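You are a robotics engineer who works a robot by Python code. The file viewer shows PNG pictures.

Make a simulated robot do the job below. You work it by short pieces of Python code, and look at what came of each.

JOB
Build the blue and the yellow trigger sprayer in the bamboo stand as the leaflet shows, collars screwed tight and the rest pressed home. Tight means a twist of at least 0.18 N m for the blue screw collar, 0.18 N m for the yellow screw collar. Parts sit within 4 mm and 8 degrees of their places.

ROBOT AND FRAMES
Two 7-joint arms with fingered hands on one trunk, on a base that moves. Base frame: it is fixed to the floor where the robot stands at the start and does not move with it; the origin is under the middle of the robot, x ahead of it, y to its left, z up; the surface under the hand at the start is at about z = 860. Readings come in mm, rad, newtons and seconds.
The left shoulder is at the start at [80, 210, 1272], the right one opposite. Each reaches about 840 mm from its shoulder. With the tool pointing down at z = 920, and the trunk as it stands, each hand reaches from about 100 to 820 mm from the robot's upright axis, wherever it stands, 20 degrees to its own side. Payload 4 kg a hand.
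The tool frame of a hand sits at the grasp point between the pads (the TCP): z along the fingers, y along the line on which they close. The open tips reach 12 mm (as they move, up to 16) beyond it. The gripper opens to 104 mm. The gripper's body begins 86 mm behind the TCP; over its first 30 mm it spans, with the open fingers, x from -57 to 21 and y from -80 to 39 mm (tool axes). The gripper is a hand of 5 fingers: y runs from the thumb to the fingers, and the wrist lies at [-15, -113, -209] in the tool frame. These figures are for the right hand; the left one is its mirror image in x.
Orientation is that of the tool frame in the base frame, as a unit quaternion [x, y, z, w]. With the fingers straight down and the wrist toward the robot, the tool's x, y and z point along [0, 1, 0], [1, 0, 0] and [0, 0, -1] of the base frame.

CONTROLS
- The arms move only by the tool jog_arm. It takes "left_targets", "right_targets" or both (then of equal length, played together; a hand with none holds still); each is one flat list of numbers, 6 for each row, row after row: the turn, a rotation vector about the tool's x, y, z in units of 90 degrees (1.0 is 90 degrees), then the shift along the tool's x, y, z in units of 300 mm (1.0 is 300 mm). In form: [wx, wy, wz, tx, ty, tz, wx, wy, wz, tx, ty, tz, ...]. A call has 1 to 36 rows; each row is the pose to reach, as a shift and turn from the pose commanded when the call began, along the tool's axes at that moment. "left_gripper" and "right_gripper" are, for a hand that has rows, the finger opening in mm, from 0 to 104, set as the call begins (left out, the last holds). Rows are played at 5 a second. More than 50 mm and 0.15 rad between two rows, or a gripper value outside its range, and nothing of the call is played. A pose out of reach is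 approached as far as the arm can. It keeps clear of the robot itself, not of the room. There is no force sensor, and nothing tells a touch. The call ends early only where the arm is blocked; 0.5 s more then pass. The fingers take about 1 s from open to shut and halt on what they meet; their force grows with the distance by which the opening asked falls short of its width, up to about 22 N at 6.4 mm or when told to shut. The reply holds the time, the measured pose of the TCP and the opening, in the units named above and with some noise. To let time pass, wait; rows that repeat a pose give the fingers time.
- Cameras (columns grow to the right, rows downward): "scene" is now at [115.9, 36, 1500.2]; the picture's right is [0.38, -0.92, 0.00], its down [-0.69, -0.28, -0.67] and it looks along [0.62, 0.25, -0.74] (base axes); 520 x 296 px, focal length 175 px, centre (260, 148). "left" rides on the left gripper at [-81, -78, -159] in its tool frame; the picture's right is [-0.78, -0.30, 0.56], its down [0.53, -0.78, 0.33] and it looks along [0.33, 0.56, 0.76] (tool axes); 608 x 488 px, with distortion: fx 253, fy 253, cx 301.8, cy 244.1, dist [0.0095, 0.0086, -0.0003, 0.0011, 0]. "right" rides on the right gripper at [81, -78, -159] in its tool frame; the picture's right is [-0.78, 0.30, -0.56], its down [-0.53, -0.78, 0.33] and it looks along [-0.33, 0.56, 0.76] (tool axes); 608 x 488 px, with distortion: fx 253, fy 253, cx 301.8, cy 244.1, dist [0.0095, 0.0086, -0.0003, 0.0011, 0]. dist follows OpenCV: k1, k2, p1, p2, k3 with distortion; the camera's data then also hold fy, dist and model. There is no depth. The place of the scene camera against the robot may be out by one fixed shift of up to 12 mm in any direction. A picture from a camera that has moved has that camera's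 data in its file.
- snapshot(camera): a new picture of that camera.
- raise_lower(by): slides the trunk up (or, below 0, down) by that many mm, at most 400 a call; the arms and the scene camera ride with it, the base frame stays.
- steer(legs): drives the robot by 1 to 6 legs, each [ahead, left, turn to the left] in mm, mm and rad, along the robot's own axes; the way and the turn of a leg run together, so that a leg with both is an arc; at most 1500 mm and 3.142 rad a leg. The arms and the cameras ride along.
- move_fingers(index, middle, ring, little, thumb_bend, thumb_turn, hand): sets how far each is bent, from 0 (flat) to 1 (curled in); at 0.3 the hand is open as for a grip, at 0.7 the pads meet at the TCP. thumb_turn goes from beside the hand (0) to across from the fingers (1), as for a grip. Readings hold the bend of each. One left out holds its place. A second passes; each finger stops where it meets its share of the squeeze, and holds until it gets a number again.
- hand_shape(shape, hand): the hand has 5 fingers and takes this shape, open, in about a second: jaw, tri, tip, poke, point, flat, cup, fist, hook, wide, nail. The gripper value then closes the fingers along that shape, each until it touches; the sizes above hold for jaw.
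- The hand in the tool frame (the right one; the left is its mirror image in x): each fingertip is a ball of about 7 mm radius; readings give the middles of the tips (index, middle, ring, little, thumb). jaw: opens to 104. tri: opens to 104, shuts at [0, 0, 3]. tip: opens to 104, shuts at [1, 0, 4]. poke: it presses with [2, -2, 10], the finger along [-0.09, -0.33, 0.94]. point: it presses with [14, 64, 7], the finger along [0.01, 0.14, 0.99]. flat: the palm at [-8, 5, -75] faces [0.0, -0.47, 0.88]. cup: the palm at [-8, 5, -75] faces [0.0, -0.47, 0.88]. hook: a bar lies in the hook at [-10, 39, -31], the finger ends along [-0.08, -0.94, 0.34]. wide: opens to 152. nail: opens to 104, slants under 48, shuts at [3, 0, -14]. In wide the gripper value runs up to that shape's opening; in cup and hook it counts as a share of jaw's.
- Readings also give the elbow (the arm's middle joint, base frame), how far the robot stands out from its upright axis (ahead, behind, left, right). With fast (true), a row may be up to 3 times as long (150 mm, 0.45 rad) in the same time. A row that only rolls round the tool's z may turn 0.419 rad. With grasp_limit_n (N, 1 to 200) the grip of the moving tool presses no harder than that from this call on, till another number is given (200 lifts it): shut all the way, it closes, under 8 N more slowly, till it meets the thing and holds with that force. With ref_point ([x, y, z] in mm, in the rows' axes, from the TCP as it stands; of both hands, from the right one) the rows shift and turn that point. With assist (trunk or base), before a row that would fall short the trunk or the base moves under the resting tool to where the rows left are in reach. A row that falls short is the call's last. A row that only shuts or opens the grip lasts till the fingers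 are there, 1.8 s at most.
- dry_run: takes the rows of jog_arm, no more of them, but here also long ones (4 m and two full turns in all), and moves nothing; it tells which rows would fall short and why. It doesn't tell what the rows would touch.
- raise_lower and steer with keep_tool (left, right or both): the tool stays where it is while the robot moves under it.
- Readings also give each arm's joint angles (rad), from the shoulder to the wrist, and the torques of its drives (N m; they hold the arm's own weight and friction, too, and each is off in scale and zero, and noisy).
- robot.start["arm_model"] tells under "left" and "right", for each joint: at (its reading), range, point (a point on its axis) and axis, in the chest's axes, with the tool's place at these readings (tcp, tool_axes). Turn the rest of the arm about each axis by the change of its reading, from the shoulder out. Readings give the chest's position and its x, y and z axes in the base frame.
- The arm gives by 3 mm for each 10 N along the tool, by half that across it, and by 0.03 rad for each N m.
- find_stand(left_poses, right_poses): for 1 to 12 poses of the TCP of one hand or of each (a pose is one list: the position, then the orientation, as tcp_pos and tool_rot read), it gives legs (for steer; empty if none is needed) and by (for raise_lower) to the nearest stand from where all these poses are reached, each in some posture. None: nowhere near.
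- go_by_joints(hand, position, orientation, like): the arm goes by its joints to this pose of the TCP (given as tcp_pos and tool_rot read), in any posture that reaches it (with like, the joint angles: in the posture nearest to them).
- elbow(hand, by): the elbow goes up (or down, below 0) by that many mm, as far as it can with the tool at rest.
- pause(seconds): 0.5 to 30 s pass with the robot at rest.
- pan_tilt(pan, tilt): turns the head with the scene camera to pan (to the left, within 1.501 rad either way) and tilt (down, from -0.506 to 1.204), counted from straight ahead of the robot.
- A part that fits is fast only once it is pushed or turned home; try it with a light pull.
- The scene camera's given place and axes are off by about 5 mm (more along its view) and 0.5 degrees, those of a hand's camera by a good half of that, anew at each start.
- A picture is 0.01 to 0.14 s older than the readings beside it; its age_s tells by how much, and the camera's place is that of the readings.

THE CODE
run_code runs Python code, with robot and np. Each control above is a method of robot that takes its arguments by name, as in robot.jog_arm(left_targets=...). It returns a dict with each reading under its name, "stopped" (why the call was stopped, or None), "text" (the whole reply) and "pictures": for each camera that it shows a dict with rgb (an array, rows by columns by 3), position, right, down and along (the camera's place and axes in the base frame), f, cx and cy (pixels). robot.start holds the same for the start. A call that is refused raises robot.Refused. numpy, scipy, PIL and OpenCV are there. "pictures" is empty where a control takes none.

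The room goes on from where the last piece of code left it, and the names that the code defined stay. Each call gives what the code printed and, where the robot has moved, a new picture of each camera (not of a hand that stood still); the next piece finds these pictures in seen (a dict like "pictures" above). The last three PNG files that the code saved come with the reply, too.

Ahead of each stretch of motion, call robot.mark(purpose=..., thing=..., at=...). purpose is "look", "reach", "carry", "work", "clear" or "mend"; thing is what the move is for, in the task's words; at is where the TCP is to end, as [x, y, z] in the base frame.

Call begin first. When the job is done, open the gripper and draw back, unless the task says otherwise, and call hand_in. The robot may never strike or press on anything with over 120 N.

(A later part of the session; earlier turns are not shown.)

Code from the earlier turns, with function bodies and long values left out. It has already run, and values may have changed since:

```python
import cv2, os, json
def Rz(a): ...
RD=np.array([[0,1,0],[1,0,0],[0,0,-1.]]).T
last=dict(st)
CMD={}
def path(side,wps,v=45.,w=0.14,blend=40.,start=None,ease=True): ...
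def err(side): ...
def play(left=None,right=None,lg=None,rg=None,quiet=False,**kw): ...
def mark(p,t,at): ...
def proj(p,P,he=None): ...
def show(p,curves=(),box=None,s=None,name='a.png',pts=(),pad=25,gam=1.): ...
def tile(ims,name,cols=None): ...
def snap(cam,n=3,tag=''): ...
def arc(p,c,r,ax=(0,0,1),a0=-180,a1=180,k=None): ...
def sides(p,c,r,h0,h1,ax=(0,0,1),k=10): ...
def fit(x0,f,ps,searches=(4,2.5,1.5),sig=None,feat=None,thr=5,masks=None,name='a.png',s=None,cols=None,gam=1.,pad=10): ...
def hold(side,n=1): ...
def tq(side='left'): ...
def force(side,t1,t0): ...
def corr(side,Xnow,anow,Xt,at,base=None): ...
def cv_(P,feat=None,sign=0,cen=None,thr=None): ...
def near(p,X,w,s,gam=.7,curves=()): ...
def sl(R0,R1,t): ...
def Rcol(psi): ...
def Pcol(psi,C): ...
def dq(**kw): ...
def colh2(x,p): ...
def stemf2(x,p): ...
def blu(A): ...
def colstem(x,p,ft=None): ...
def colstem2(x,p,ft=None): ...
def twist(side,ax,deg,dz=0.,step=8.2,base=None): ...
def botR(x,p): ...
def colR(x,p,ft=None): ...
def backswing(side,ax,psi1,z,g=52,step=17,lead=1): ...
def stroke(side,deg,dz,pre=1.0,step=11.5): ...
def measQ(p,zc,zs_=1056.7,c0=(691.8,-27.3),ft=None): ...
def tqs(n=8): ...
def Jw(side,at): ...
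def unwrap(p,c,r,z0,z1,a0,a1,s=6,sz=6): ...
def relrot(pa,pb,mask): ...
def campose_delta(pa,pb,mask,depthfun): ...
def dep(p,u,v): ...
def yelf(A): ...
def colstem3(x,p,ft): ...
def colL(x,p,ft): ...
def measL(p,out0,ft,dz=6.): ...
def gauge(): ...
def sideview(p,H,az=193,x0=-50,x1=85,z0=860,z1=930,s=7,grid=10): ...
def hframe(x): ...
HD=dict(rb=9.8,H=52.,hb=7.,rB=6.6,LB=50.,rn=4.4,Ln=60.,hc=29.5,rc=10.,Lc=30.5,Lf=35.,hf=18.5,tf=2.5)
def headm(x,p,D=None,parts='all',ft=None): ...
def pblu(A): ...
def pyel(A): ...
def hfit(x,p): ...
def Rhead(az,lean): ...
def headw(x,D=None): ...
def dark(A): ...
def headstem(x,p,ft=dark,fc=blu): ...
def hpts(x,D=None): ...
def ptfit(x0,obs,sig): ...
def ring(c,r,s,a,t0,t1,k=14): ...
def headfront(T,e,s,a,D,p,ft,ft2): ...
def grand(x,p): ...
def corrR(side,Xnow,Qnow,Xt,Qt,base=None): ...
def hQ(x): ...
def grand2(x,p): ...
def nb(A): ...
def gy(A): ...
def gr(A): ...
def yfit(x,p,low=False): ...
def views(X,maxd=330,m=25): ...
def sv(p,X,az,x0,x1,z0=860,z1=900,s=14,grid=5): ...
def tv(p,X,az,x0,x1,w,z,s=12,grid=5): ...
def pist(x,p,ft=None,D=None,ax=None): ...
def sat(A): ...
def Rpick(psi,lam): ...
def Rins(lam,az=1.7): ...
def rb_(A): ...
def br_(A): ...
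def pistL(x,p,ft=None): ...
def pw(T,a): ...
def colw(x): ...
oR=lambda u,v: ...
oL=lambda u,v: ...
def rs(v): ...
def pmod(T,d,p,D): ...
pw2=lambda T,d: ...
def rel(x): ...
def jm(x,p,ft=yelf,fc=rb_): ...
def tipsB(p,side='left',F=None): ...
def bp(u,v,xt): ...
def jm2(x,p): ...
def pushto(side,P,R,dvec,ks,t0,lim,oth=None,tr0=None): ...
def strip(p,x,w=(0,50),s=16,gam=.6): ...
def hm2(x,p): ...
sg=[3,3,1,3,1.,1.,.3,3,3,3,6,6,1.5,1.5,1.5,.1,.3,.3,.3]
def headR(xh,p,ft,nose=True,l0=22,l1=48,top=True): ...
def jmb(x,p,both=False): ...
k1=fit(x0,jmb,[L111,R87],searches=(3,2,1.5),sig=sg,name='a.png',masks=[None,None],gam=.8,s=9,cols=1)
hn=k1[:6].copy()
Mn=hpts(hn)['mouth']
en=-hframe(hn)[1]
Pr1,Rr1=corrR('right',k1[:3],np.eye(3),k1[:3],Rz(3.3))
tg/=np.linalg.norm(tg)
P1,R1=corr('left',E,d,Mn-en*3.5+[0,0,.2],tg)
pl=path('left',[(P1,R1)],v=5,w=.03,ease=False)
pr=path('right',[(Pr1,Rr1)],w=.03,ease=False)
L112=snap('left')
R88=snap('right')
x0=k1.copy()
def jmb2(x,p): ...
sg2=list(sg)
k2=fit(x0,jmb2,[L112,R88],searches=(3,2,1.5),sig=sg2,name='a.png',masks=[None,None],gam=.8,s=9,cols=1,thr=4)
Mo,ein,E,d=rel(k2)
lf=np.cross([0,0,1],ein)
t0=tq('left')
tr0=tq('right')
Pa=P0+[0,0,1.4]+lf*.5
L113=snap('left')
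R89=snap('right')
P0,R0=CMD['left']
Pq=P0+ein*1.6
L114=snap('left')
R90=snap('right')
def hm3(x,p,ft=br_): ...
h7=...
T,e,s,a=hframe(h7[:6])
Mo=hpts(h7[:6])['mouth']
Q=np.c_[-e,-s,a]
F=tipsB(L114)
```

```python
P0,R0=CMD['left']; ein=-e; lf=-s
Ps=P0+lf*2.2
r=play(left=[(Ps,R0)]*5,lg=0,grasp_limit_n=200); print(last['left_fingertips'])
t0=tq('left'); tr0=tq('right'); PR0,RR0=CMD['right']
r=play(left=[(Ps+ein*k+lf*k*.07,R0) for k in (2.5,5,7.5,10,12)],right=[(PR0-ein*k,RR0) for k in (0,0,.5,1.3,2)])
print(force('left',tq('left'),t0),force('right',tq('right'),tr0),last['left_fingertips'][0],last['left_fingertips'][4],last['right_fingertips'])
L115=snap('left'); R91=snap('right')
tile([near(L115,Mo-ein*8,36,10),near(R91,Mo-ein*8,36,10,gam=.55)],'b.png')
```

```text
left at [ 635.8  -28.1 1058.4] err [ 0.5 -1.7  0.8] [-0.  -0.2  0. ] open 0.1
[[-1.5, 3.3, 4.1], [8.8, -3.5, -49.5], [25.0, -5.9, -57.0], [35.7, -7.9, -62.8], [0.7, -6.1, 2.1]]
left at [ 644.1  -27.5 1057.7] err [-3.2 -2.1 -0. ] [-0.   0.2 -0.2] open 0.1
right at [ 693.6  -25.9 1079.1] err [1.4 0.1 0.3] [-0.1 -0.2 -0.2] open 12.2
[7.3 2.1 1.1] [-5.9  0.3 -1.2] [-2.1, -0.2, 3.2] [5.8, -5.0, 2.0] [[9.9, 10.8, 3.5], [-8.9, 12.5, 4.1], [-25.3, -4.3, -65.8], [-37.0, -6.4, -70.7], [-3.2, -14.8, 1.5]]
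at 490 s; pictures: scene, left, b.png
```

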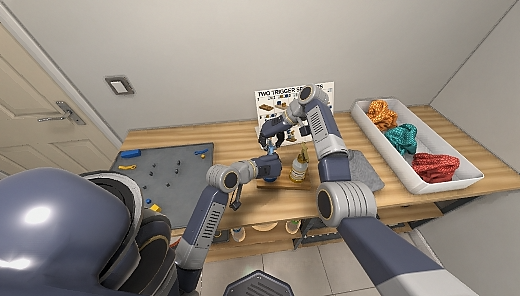

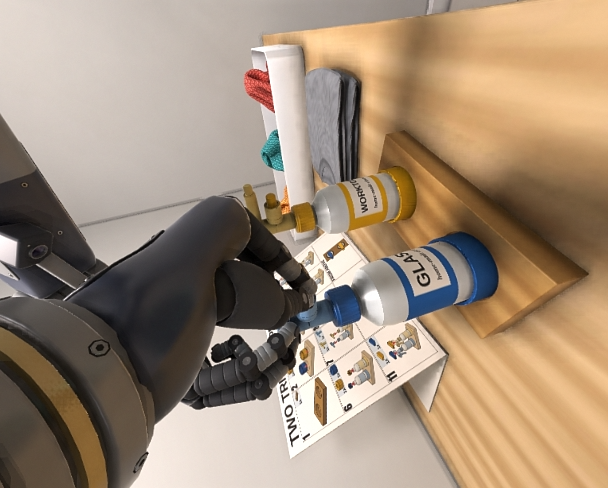

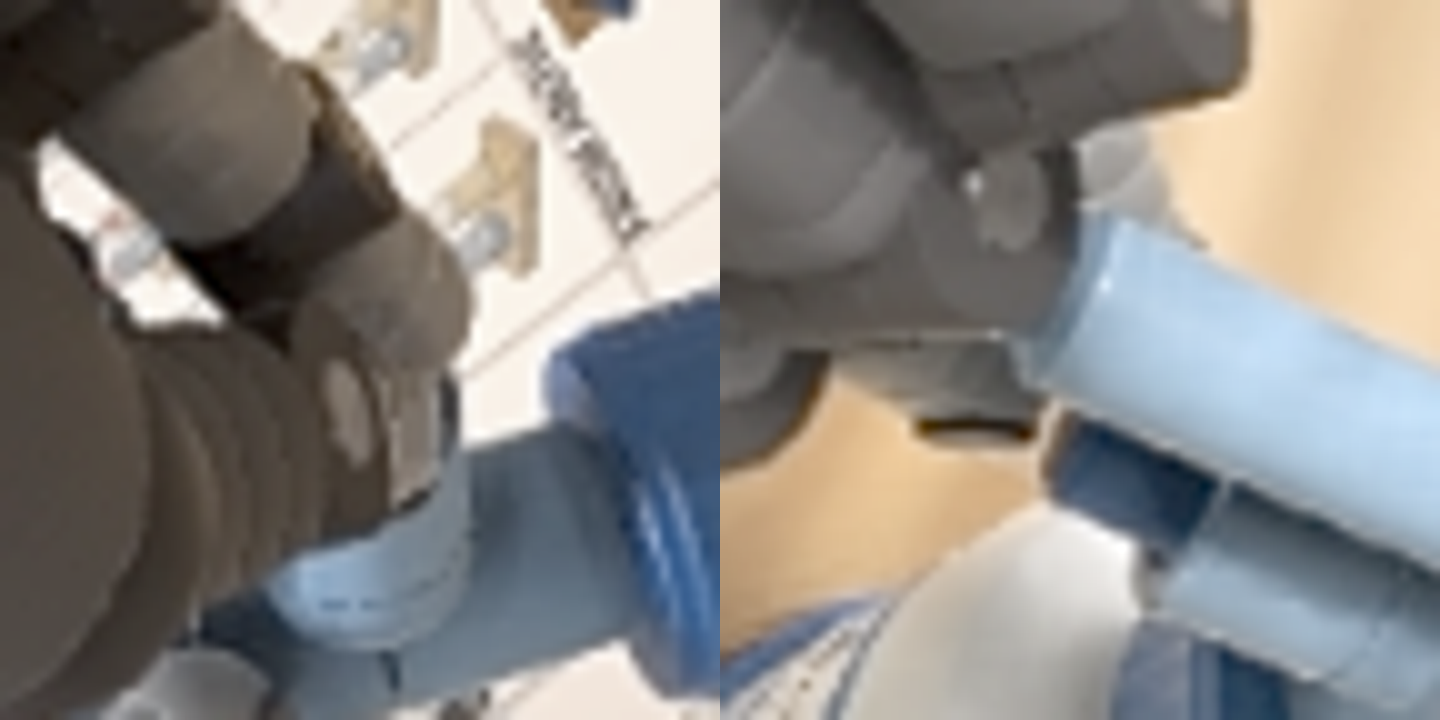

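```python
x0=h7.copy(); x0[3]+=8; x0[0]+=3
h8=fit(x0,hm3,[L115,R91],searches=(6,4,2,1.5),sig=[3,3,1,8,1,1,1,1,1],name='a.png',masks=[None,None],thr=4)
T,e,s,a=hframe(h8[:6]); Mo8=hpts(h8[:6])['mouth']; Q=np.c_[-e,-s,a]
F=tipsB(L115); print((F-Mo8)@Q)
Fr=tipsB(R91,'right'); print((Fr-T-h8[6:9])@Q)
tile([strip(R91,np.r_[h8[:3]+h8[6:9],h8[3:6]],(15,55))],'b.png',1)
```

```text
fit [ 694.5  -25.3 1085.6  190.2    0.9    0.8   -0.1    0.7   -1.3] sd [1.6 1.  0.5 1.1 1.7 1.1 1.8 1.  1.9] med 0.11 n 57
[[-17.9   7.4  -2. ]
 [-58.2  19.   41.5]
 [-54.2  20.2  58. ]
 [-53.   20.7  72.4]
 [-13.4  11.2   5.2]]
[[ -9.3  10.5  -8.2]
 [  9.6   9.9  -9. ]
 [ 24.6  -9.7  60.5]
 [ 36.  -13.2  65.2]
 [  0.6 -16.5  -6.6]]
at 490 s; pictures: a.png, b.png
```

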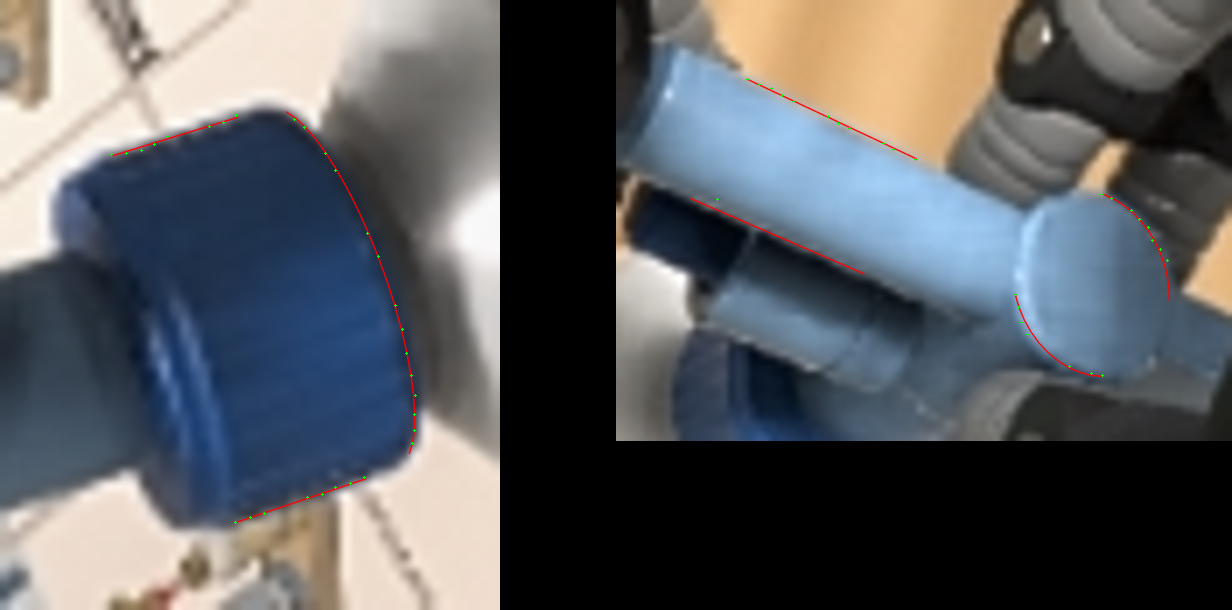

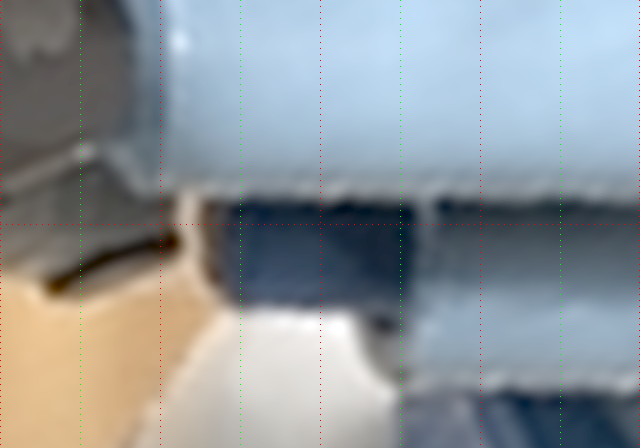

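```python
PL2=CMD['left'][0]; Pback=Ps-ein*1.5-lf*1.0
mark('work','blue piston',Pback)
r=play(left=[(PL2+(Pback-PL2)*t,R0) for t in (.25,.6,1,1)],right=[(PR0-ein*k,RR0) for k in (1,0,0,0)],lg=3)
print(last['left_fingertips'],last['right_fingertips'])
L116=snap('left'); R92=snap('right')
x0=h7.copy(); x0[3]+=3
h9=fit(x0,hm3,[L116,R92],searches=(6,4,2,1.5),sig=[3,3,1,8,1,1,1,1,1],name='a.png',masks=[None,None],thr=4)
T,e,s,a=hframe(h9[:6]); Mo=hpts(h9[:6])['mouth']; Q=np.c_[-e,-s,a]
F=tipsB(L116); print((F-Mo)@Q)
Fr=tipsB(R92,'right'); print((Fr-T-h9[6:9])@Q)
tile([strip(R92,np.r_[h9[:3]+h9[6:9],h9[3:6]],(15,55))],'b.png',1)
```

```text
left at [ 634.   -27.9 1058.2] err [ 0.2 -0.5  0.6] [-0.  -0.1  0. ] open 2.0
right at [ 694.   -26.7 1078.4] err [-0.2 -0.7 -0.4] [-0.2  0.2  0. ] open 12.7
[[-0.8, 7.6, 3.8], [8.6, -4.3, -47.1], [25.4, -7.1, -55.6], [36.7, -7.6, -61.6], [0.0, -10.6, 2.9]] [[8.2, 13.0, 3.6], [-10.7, 10.3, 2.1], [-25.3, -4.3, -65.8], [-37.0, -6.4, -70.7], [1.4, -14.5, 2.9]]
fit [ 692.   -26.6 1084.2  176.5    0.6    0.5    0.3   -0.4    1.6] sd [1.1 1.  0.4 0.9 1.  0.8 0.9 1.4 1.1] med 0.1 n 61
[[-24.3 -12.2  -0.4]
 [-61.3  -1.4  36.1]
 [-58.9   1.3  54.8]
 [-57.5   1.7  67.6]
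 [-25.    6.    0.9]]
[[ -7.6  12.  -10.5]
 [ 11.5  11.5  -9.3]
 [ 28.7  -1.6  58.3]
 [ 40.6  -2.3  63. ]
 [  2.4 -14.5 -10.1]]
at 491 s; pictures: scene, left, a.png, b.png
```

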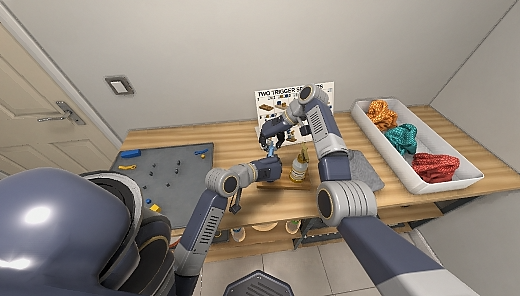

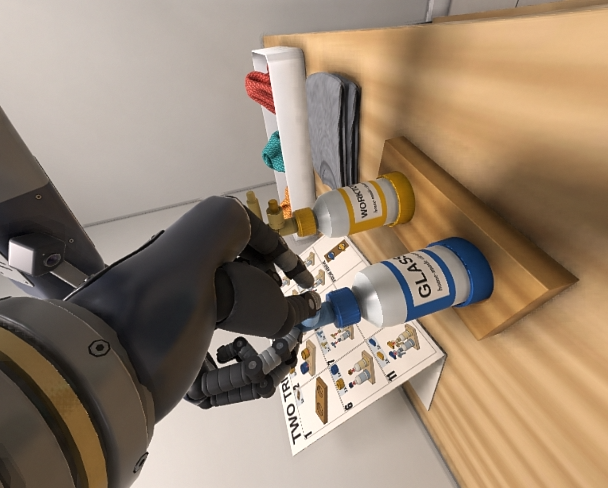

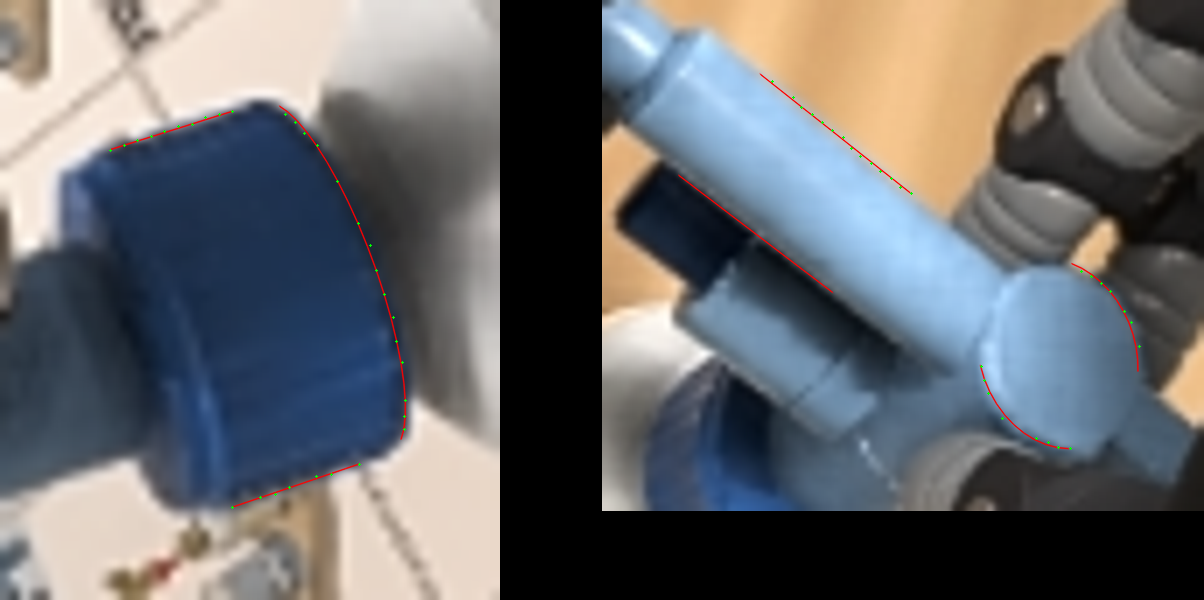

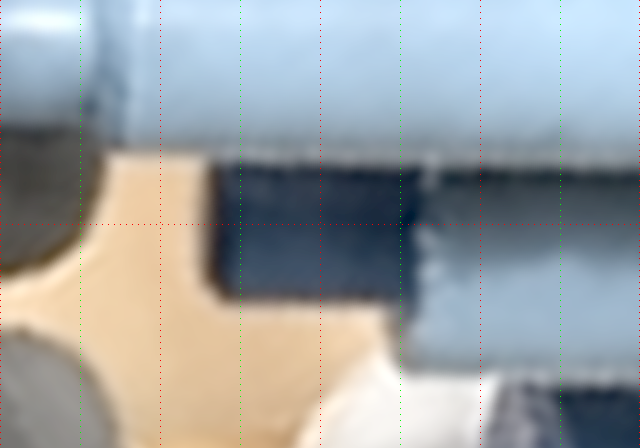

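```python
Tr=h9[:3]+h9[6:9]*[1,1,0]+[.6,.3,0]; Tr[2]=1084.5
Rg0=Rz(h9[3]-90-19)@RD; Rg1=Rz(181.7-90-19)@RD
off=np.array([.3,-1.0,0]); Pg0=Tr-[0,0,6]-Rg0@off; Pg1=Tr-[0,0,6]-Rg1@off
pr=hold('right',1)+path('right',[(Pg0,Rg0)],w=.11,ease=False)
print(dq(right=pr+[(Pg1,Rg1)]))
r=play(right=pr,rg=29)
r=play(right=[(Pg0,Rg0)]*4+[(Pg0,sl(Rg0,Rg1,.5)),(Pg1,Rg1)],rg=0)
print(last['right_fingertips'])
L117=snap('left'); R93=snap('right')
x0=h9.copy(); x0[3]=181.7
h10=fit(x0,hm3,[L117,R93],searches=(6,4,2,1.5),sig=[3,3,1,8,1,1,1,1,1],name='a.png',masks=[None,None],thr=4)
T,e,s,a=hframe(h10[:6]); Mo=hpts(h10[:6])['mouth']; Q=np.c_[-e,-s,a]
F=tipsB(L117); print((F-Mo)@Q)
Fr=tipsB(R93,'right'); print((Fr-T-h10[6:9])@Q)
```

```text
every row is in reach
right at [ 692.1  -26.2 1078. ] err [-1.5 -0.3 -0.5] [-0.1  0.  -0.1] open 27.9
right at [ 691.9  -25.8 1078. ] err [-1.6  0.1 -0.5] [-0.1  0.1 -0.1] open 11.3
[[8.8, 12.3, 3.7], [-7.9, 13.5, 4.2], [-24.8, -5.7, -64.4], [-36.2, -6.7, -69.7], [0.8, -13.2, 2.8]]
fit [ 693.8  -25.1 1084.3  179.     0.8    0.7    0.4    0.2    2.7] sd [1.7 1.3 0.6 0.7 1.  1.  1.  1.9 2.1] med 0.07 n 53
[[-26.6 -11.3  -0.2]
 [-62.9   0.9  36.5]
 [-60.4   3.4  55.2]
 [-58.9   3.7  67.9]
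 [-26.5   6.8   1.2]]
[[ -6.2  13.8 -12.4]
 [ 10.1  10.3 -13.2]
 [ 22.  -13.5  55. ]
 [ 32.8 -17.7  60. ]
 [ -5.7 -12.9 -11.8]]
at 496 s; pictures: scene, right, a.png
```

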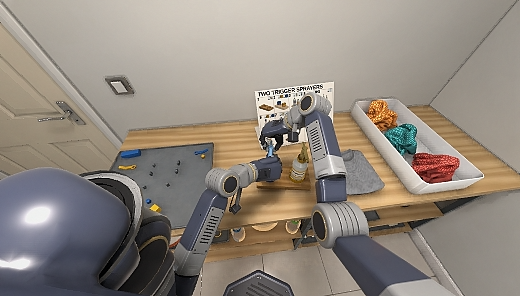

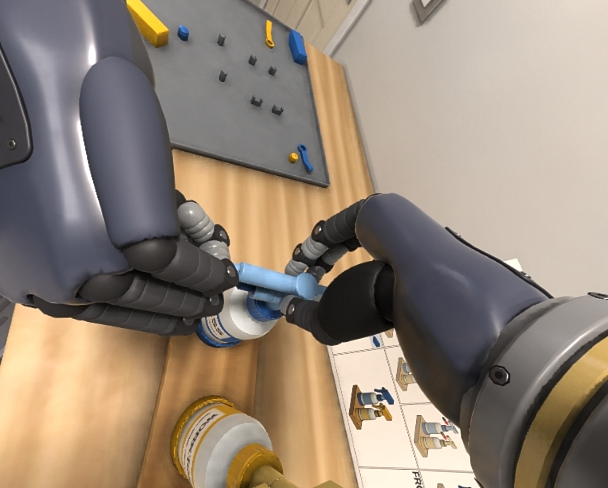

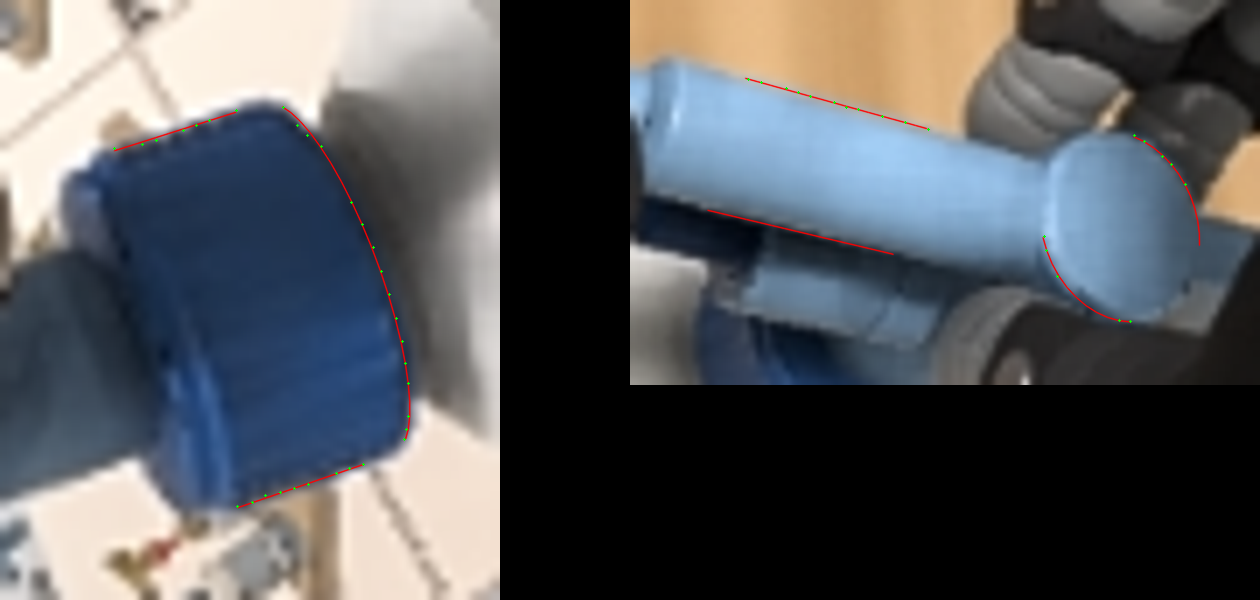

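```python
P0,R0=CMD['left']; ein=-e; lf=-s
Ps=P0+lf*1.5+ein*3-[0,0,.4]
r=play(left=[(Ps,R0)]*3,lg=0,grasp_limit_n=10); print(last['left_fingertips'])
t0=tq('left'); tr0=tq('right'); PR0,RR0=CMD['right']
r=play(left=[(Ps+ein*k+lf*k*.05,R0) for k in (2.5,5,7.5,10,12,14)],right=[(PR0-ein*k,RR0) for k in (0,0,0,.7,1.4,2)])
print(force('left',tq('left'),t0),force('right',tq('right'),tr0),last['left_fingertips'][0],last['left_fingertips'][4],last['right_fingertips'])
L118=snap('left'); R94=snap('right')
def state(L,Rr,x0,ft=br_,name=None):
    h=fit(x0,lambda x,p:hm3(x,p,ft),[L,Rr],searches=(6,4,2,1.5),sig=[3,3,1,8,1,1,1,1,1],name=name,masks=[None,None],thr=4)
    T,e,s,a=hframe(h[:6]); Mo=hpts(h[:6])['mouth']; Q=np.c_[-e,-s,a]
    print('left tips rel mouth',((tipsB(L)-Mo)@Q)[[0,4]]); return h
x0=h10.copy(); x0[0]+=2
h11=state(L118,R94,x0)
tile([near(L118,Mo-ein*8,36,10),near(R94,Mo-ein*8,36,10,gam=.55)],'b.png')
```

```text
left at [ 636.3  -26.7 1056.9] err [-0.6 -0.7 -0.4] [-0.  -0.1  0. ] open 0.1
[[-5.5, -1.6, 3.2], [8.8, -3.3, -52.4], [25.2, -6.5, -61.0], [35.4, -7.2, -66.8], [4.6, -1.8, 2.0]]
left at [ 645.   -27.  1059.5] err [-5.9 -1.5  2.1] [-0.3 -0.3 -0.2] open 0.1
right at [ 694.1  -27.  1077.5] err [ 2.6 -1.2 -1. ] [-0.1 -0.2 -0.3] open 10.9
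[16.6 -2.3 -7.6] [-8.1  3.8  0.4] [-6.3, -1.9, 2.3] [4.5, 4.9, -0.8] [[7.5, 9.9, 2.4], [-9.3, 15.7, 3.4], [-25.0, -4.3, -66.3], [-36.6, -5.6, -69.7], [-1.4, -12.9, 2.9]]
fit [ 697.6  -26.  1084.3  179.1    0.9    0.6    0.3   -0.3    2.4] sd [1.4 1.  0.5 8.  0.9 0.8 1.  1.3 1.3] med 0.09 n 47
left tips rel mouth [[-22.6   0.9  -1.9]
 [-19.2  -6.1   8.7]]
at 499 s; pictures: scene, left, b.png
```

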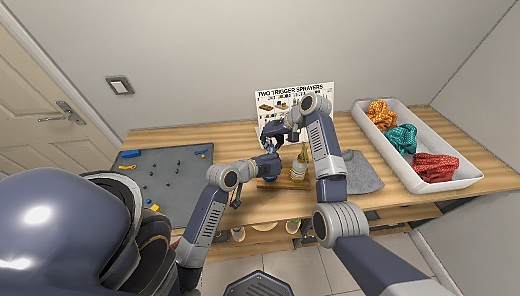

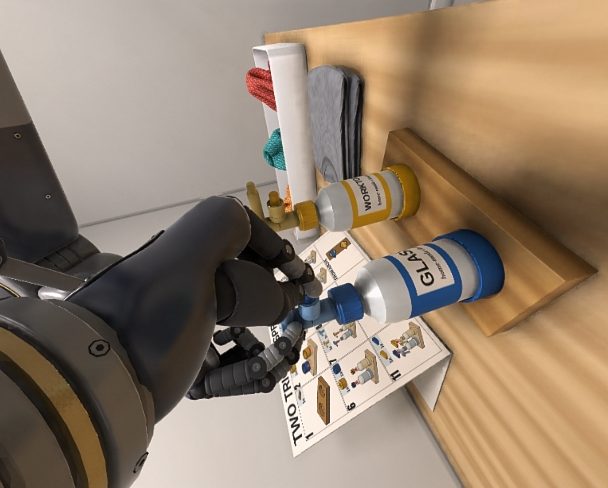

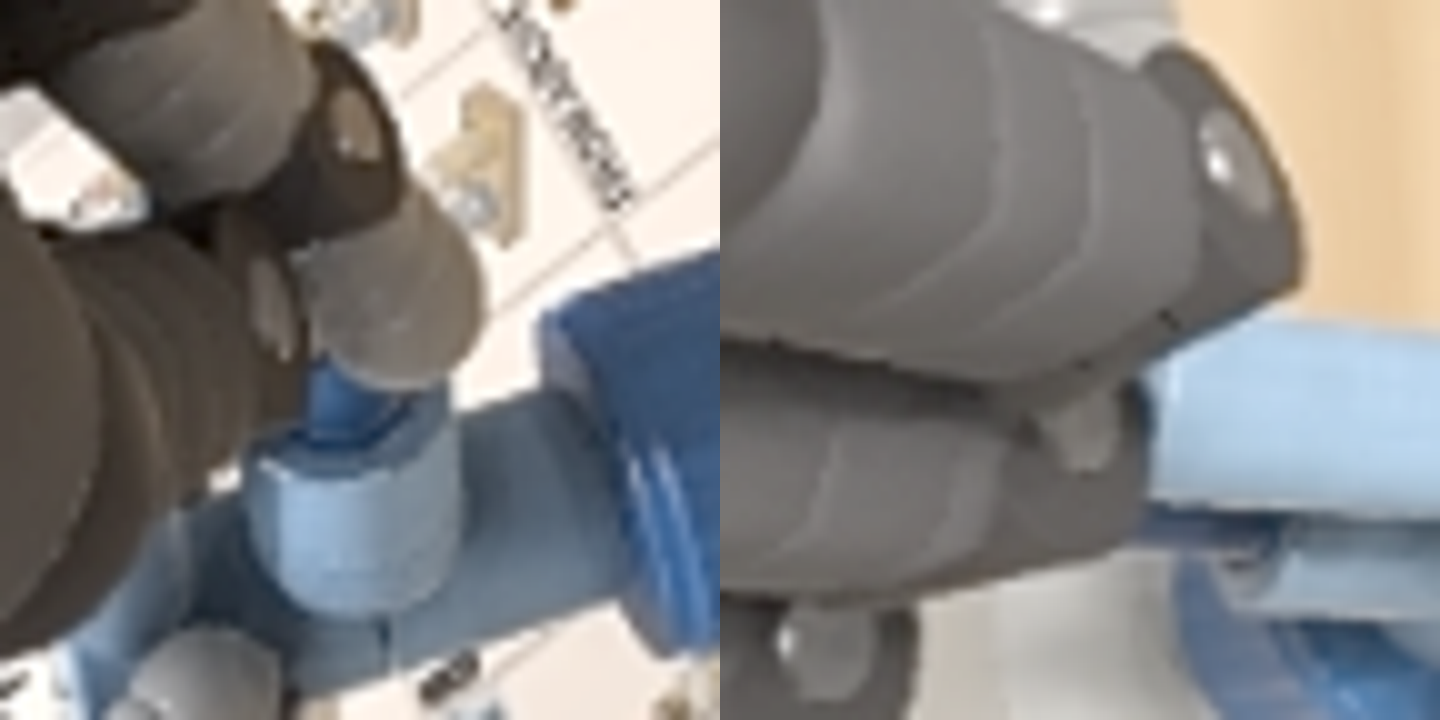

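```python
Rl=Rins(12,-1.0)
T,e,s,a=hframe(h10[:6]); Mo=hpts(h10[:6])['mouth']; ein=-e; lf=-s
PL2=CMD['left'][0]; Bt=np.array([-.5,-.6,3.4])
Pq=Mo-ein*25-Rl@Bt+[0,0,-.3]
pl=[(PL2-ein*5,R0),(PL2-ein*12,R0)]+path('left',[(Pq,Rl)],w=.1,ease=False,start=(PL2-ein*12,R0))
print(dq(left=pl+[(Pq+ein*20,Rl)]))
r=play(left=pl,right=[(PR0-ein*k,RR0) for k in (1,0)],lg=18)
print(last['left_fingertips'],last['right_fingertips'])
L119=snap('left'); R95=snap('right')
h12=state(L119,R95,h10,name='a.png')
tile([near(L119,Mo-ein*8,36,10),strip(R95,np.r_[h12[:3]+h12[6:9],h12[3:6]],(15,55))],'b.png')
```

```text
every row is in reach
left at [ 634.8  -25.6 1055.9] err [ 0.1 -0.6 -0.4] [ 0.1  0.  -0.1] open 18.8
right at [ 693.6  -25.1 1078.6] err [0.1 0.8 0.1] [-0.2  0.  -0.1] open 12.4
[[-1.5, 15.9, 3.8], [9.4, -4.4, -47.2], [24.7, -7.5, -55.7], [36.1, -8.0, -61.6], [0.2, -17.4, 2.6]] [[9.7, 11.9, 3.7], [-10.0, 13.5, 2.8], [-25.0, -4.3, -66.3], [-36.6, -5.6, -69.7], [2.4, -12.7, 2.3]]
fit [ 693.2  -24.7 1084.   180.1    0.7    0.6    2.4    0.2    2.7] sd [2.  0.8 0.3 0.9 0.9 0.7 2.2 0.8 0.9] med 0.12 n 44
left tips rel mouth [[-24.5 -15.7  -1.6]
 [-24.6  17.5   0.7]]
at 501 s; pictures: scene, left, a.png, b.png
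```

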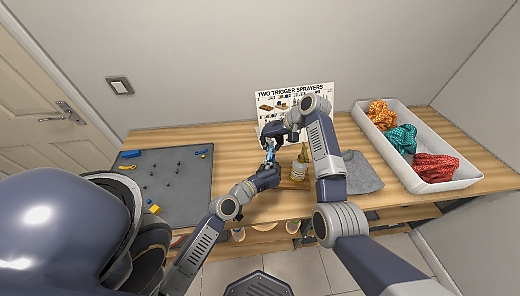

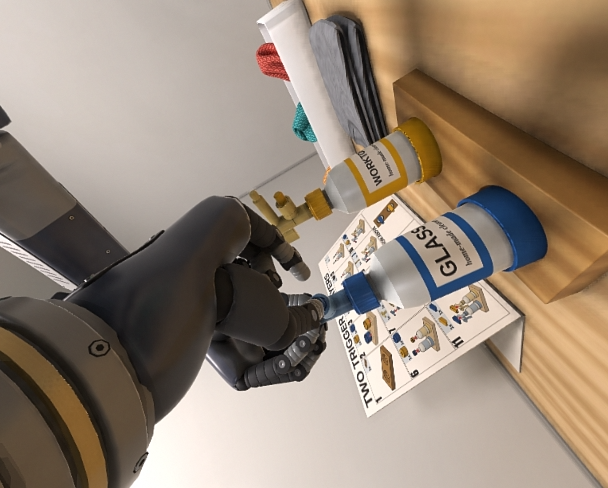

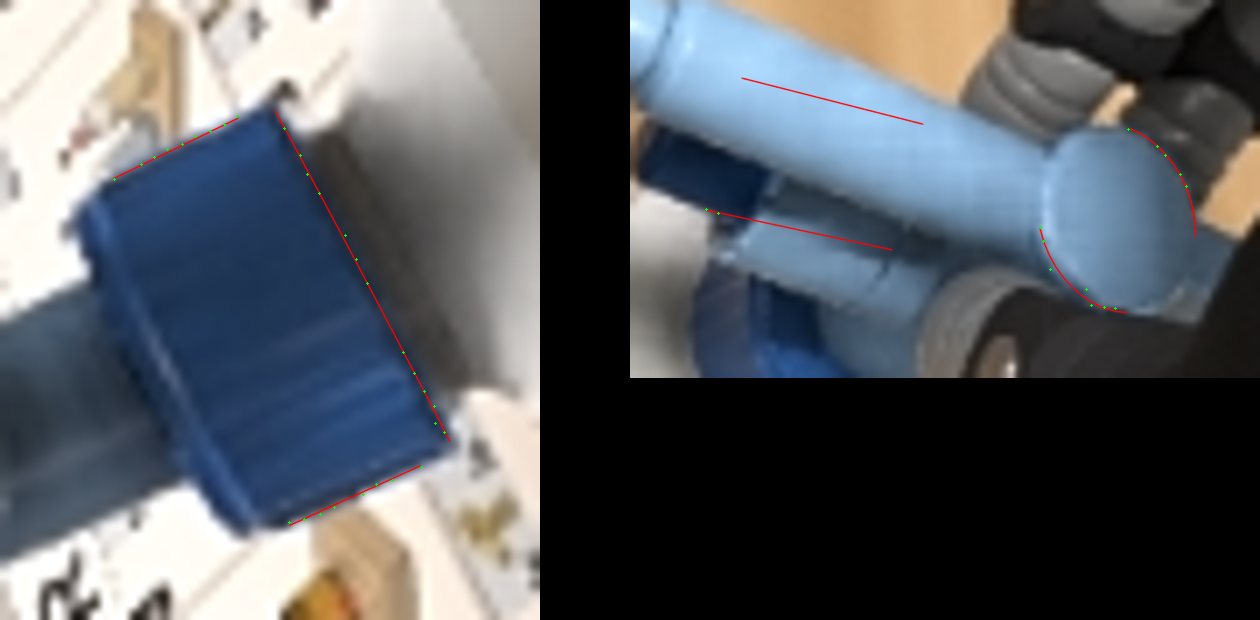

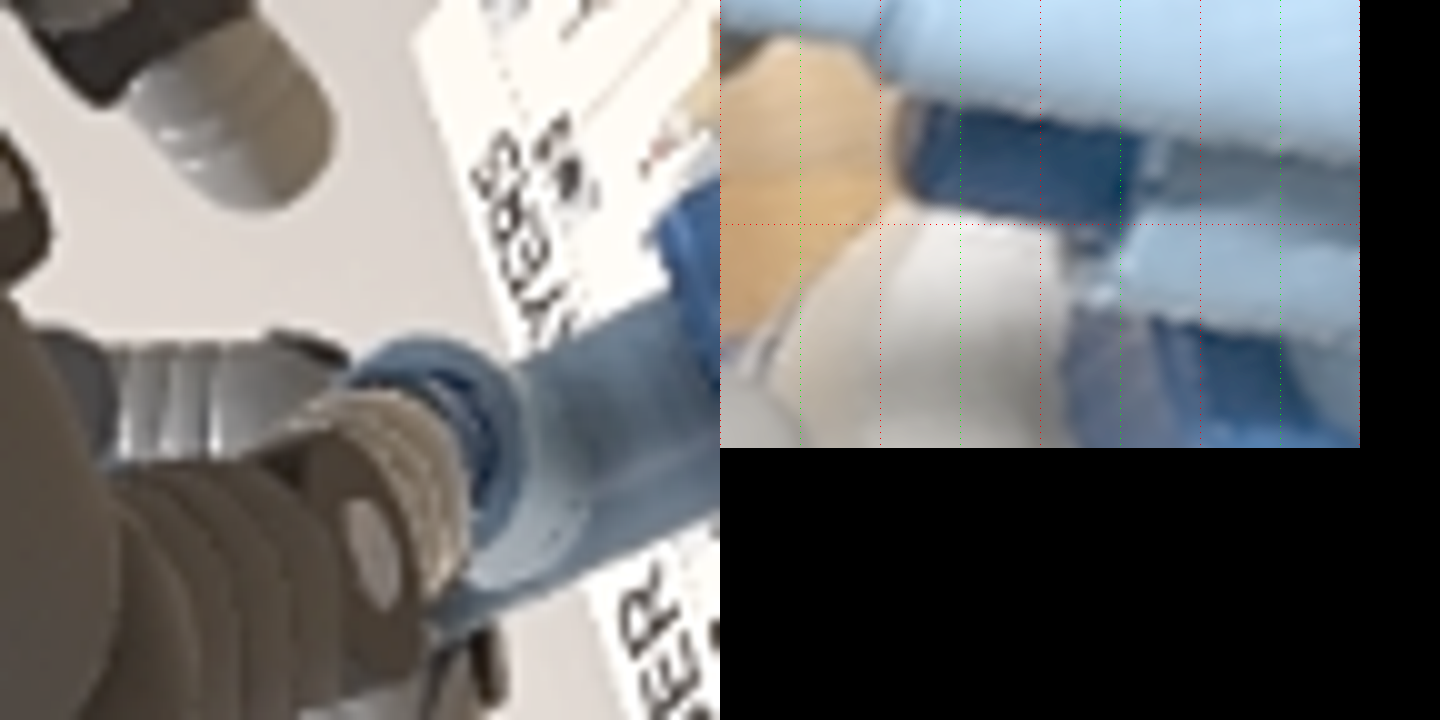

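```python
def yawscan(Rr,h,ft):
    best=[]
    for yw in np.arange(160,202,1.):
        x=np.r_[h[:3]+h[6:9],yw,h[4:6]]; sc=0
        for c in headR(x,Rr,ft,nose=False,l1=42,top=False):
            U=proj(Rr,np.asarray(c)); T=np.gradient(U,axis=0); T/=np.linalg.norm(T,axis=1)[:,None]; N=np.c_[T[:,1],-T[:,0]]
            N*=np.sign(np.sum((U-proj(Rr,c.o[2]))*N)); A=ft(Rr['rgb']).astype(np.float32)
            g=lambda V:cv2.remap(A,V[:,0].astype(np.float32)[None],V[:,1].astype(np.float32)[None],cv2.INTER_LINEAR).mean()
            sc+=g(U-N*1.5)-g(U+N*1.5)
        best.append((sc,yw))
    return max(best)[1]
x0=h12.copy(); x0[6:9]=[.5,0,2]; x0[0]+=1.5; x0[3]=yawscan(R95,x0,br_); print(x0[3])
h12=state(L119,R95,x0,name='a.png')
x0=h11.copy(); x0[3]=yawscan(R94,x0,br_); print(x0[3]); h11b=state(L118,R94,x0)
tile([strip(R95,np.r_[h12[:3]+h12[6:9],h12[3:6]],(15,55)),show(L119,headw(h12[:6]),name=None,s=8,pad=10,gam=.7)],'b.png')
```

```text
170.0
fit [ 692.5  -24.4 1083.9  169.7    0.8    0.5   14.8    4.1  -11.3] sd [2.6 1.2 0.3 0.9 1.  0.7 4.  1.7 3.7] med 0.14 n 67
left tips rel mouth [[-20.  -25.7  -1.6]
 [-26.1   7.    0.7]]
189.0
fit [ 698.2  -26.2 1084.1  188.     0.8    0.8    0.3   -0.5    2.1] sd [1.2 0.8 0.4 0.9 0.8 0.8 0.9 1.  1.4] med 0.09 n 68
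left tips rel mouth [[-21.7  -8.7   1.3]
 [-15.6  24.    3.6]]
at 501 s; pictures: a.png, b.png
```

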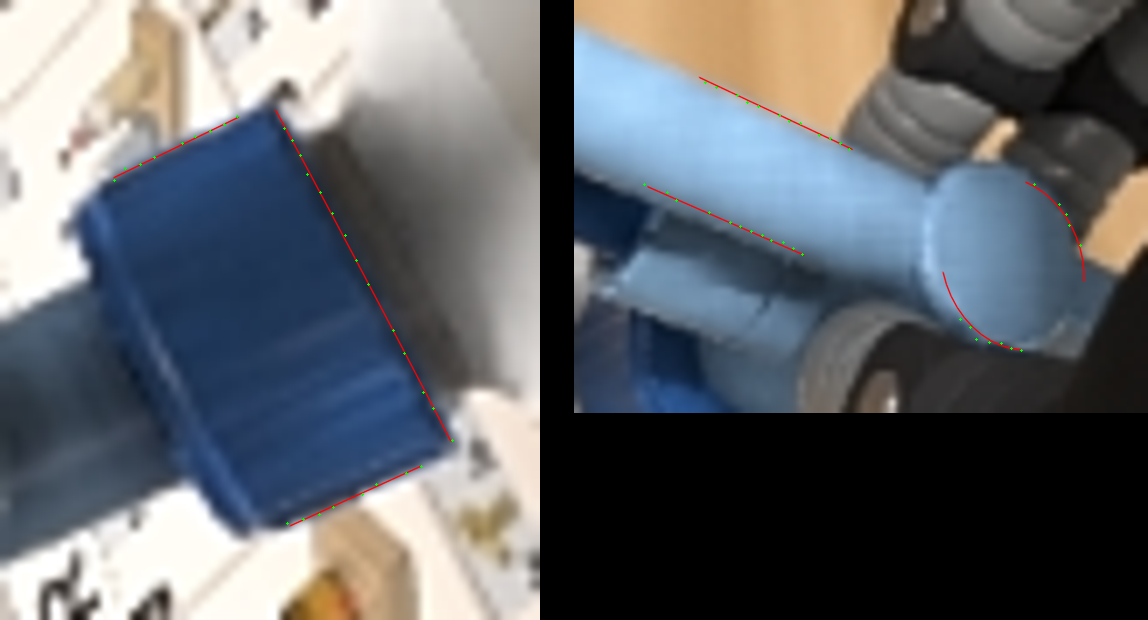

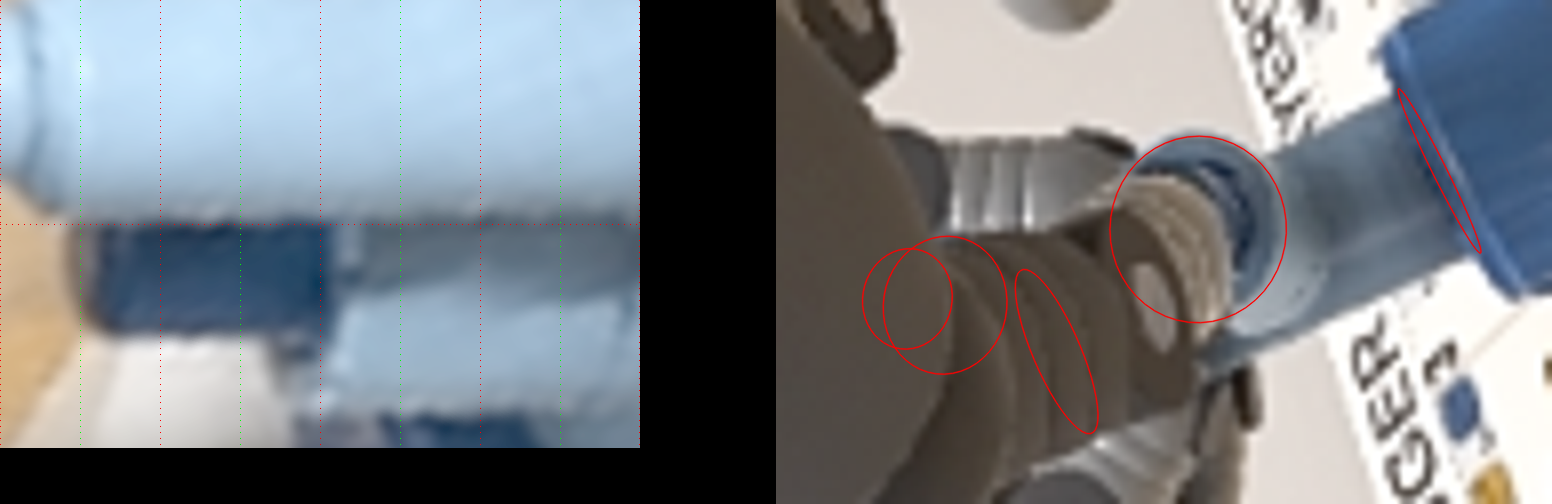

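```python
PR0,RR0=CMD['right']; Tc=np.array([693.6,-25,1084.])
Pr1,Rr1=corrR('right',Tc,np.eye(3),Tc,Rz(11))
r=play(right=path('right',[(Pr1,Rr1)],w=.06,ease=False))
L120=snap('left'); R96=snap('right')
def state(L,Rr,x0,ft=br_,name=None,scan=True):
    x0=np.array(x0,float); off=np.array([.5,-.3,2.2])
    if scan: x0[3]=yawscan(Rr,np.r_[x0[:6],off],ft)
    f=lambda x,p:hm3(np.r_[x[:4],.5,.5,off+[0,x[4],0]],p,ft)
    h=fit(np.r_[x0[:4],0],f,[L,Rr],searches=(4,2,1.5),sig=[3,3,1,8,1.],name=name,masks=[None,None],thr=4)
    h=np.r_[h[:4],.5,.5,off+[0,h[4],0]]
    T,e,s,a=hframe(h[:6]); Mo=hpts(h[:6])['mouth']; Q=np.c_[-e,-s,a]
    print('left tips rel mouth',((tipsB(L)-Mo)@Q)[[0,4]]); return h
h13=state(L120,R96,np.r_[693.5,-24.7,1084,181,0,0],name='a.png')
tile([strip(R96,np.r_[h13[:3]+h13[6:9],h13[3:6]],(15,55)),show(L120,headw(h13[:6]),name=None,s=8,pad=10,gam=.7)],'b.png')
print(last['right_fingertips'])
```

```text
right at [ 693.4  -24.8 1078.9] err [-0.3  1.1  0.4] [-0.3  0.1 -0. ] open 11.2
fit [ 694.8  -24.8 1084.3  182.1    0.1] sd [0.7 0.3 0.2 0.6 0.4] med 0.15 n 58
left tips rel mouth [[-25.9 -14.   -1.1]
 [-24.9  19.3   1.2]]
[[9.7, 11.9, 3.7], [-10.0, 13.5, 2.8], [-25.0, -4.3, -66.3], [-36.6, -5.6, -69.7], [2.4, -12.7, 2.3]]
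at 502 s; pictures: scene, right, a.png, b.png
```

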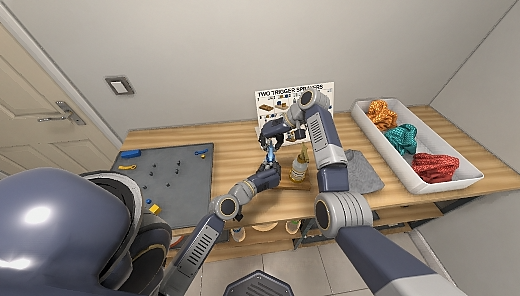

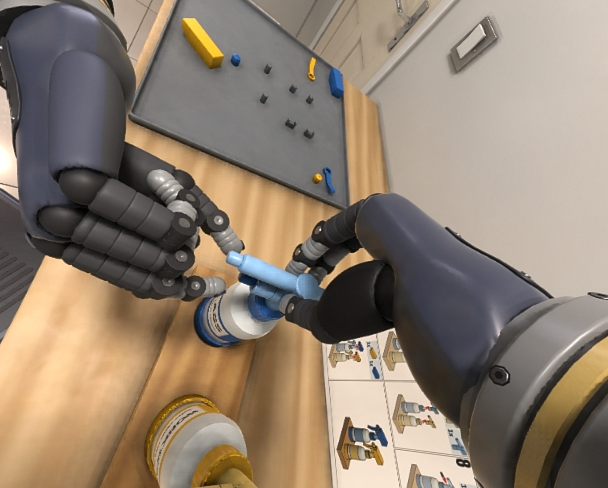

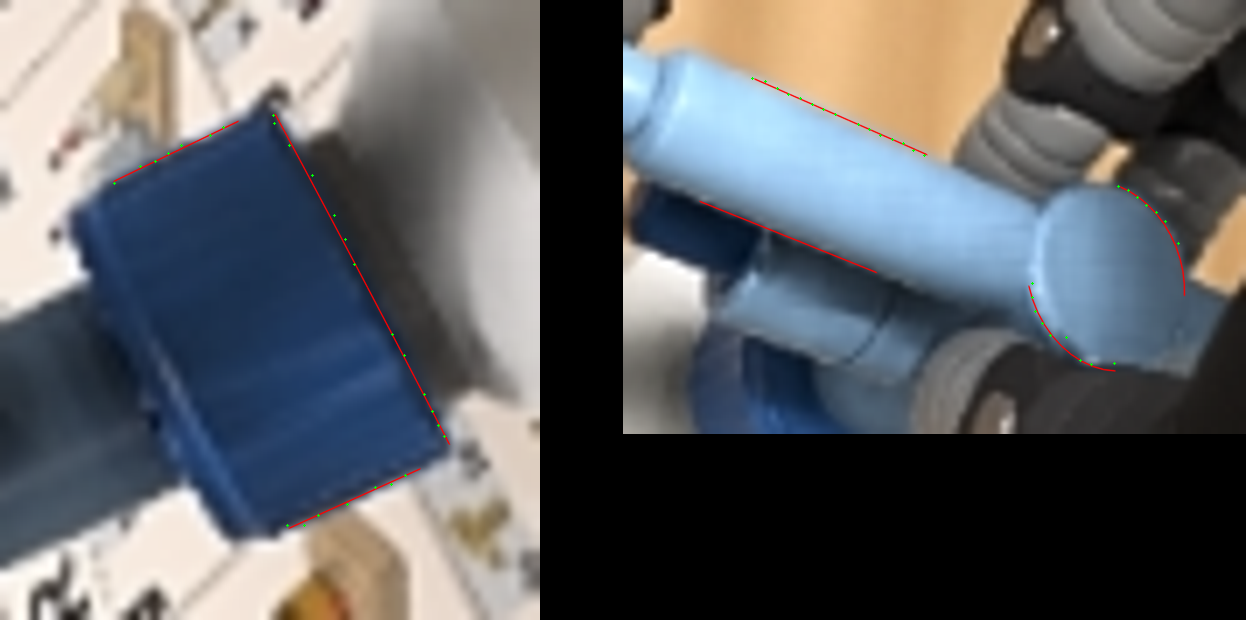

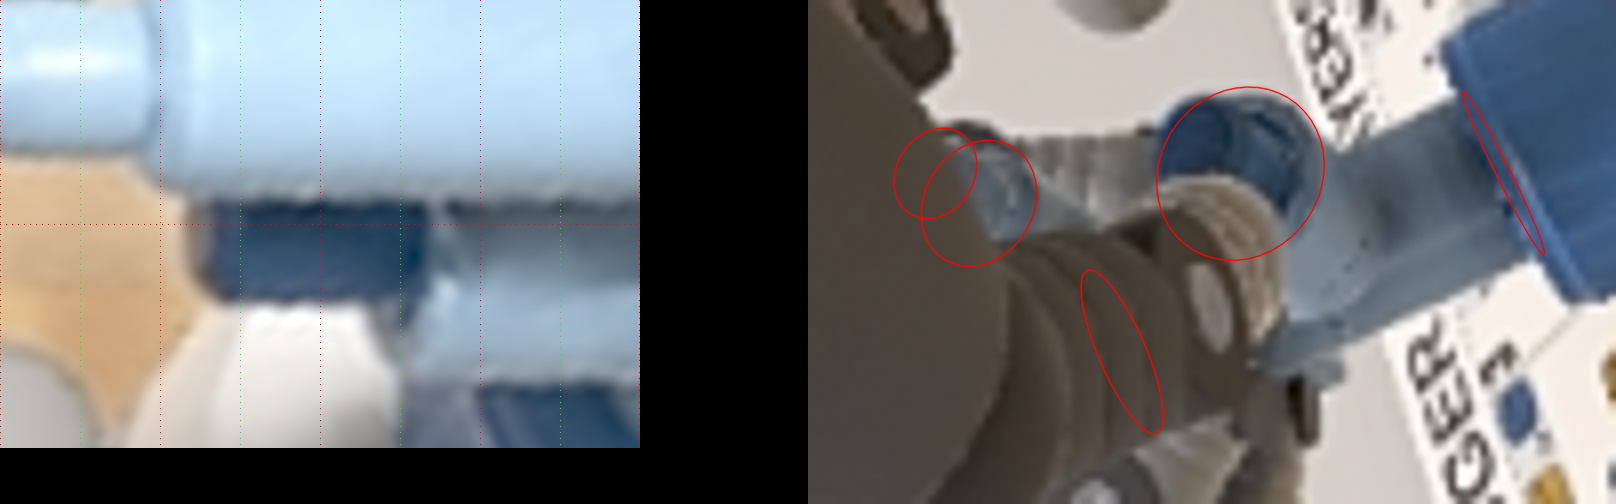

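```python
T,e,s,a=hframe(h13[:6]); Mo=hpts(h13[:6])['mouth']; ein=-e; lf=-s
P0,R0=CMD['left']; Pq=P0+ein*17.5-lf*1.8
r=play(left=path('left',[(Pq,R0)],v=7,ease=False),quiet=True)
r=play(left=[(Pq,R0)],lg=0,grasp_limit_n=6); print(last['left_fingertips'])
R97=snap('right'); L121=snap('left'); t0=tq('left'); tr0=tq('right'); e0=err('right')[0]
hA=state(L121,R97,h13)
r=play(left=[(Pq-ein*k,R0) for k in (2,4,5)]); print(last['left_fingertips'],force('left',tq('left'),t0),force('right',tq('right'),tr0),err('right')[0]-e0)
R98=snap('right'); L122=snap('left')
hB=state(L122,R98,h13)
tile([strip(p,np.r_[x[:3]+x[6:9],x[3:6]],(15,55)) for p,x in zip((R97,R98),(hA,hB))],'a.png',2)
```

```text
left at [ 653.7  -25.5 1056.4] err [ 1.5  0.7 -0. ] [-0.   0.  -0.1] open 7.3
[[-1.3, 13.7, 3.5], [9.0, -2.7, -49.3], [25.6, -7.5, -57.2], [36.0, -8.0, -63.2], [0.1, -8.0, 2.9]]
fit [ 695.4  -24.4 1084.5  188.2    0.4] sd [0.6 0.3 0.2 0.6 0.4] med 0.16 n 60
left tips rel mouth [[-10.   -9.2  -0.5]
 [ -6.8  12.3   1.2]]
left at [ 649.8  -26.4 1056.5] err [ 2.6 -0.   0.1] [0.1 0.  0. ] open 7.4
[[-0.6, 13.7, 4.5], [9.0, -1.8, -58.5], [25.0, -6.6, -64.5], [36.5, -7.2, -70.5], [0.1, -9.1, 2.8]] [-9.2  0.7  2. ] [3.8 1.3 1. ] [-0.2 -2.1 -1.3]
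fit [ 693.7  -24.7 1084.2  185.5   -0.2] sd [0.8 0.3 0.2 0.8 0.3] med 0.1 n 56
left tips rel mouth [[ -9.2 -10.6  -0. ]
 [ -8.2  12.2   1.3]]
at 505 s; pictures: scene, left, a.png
```

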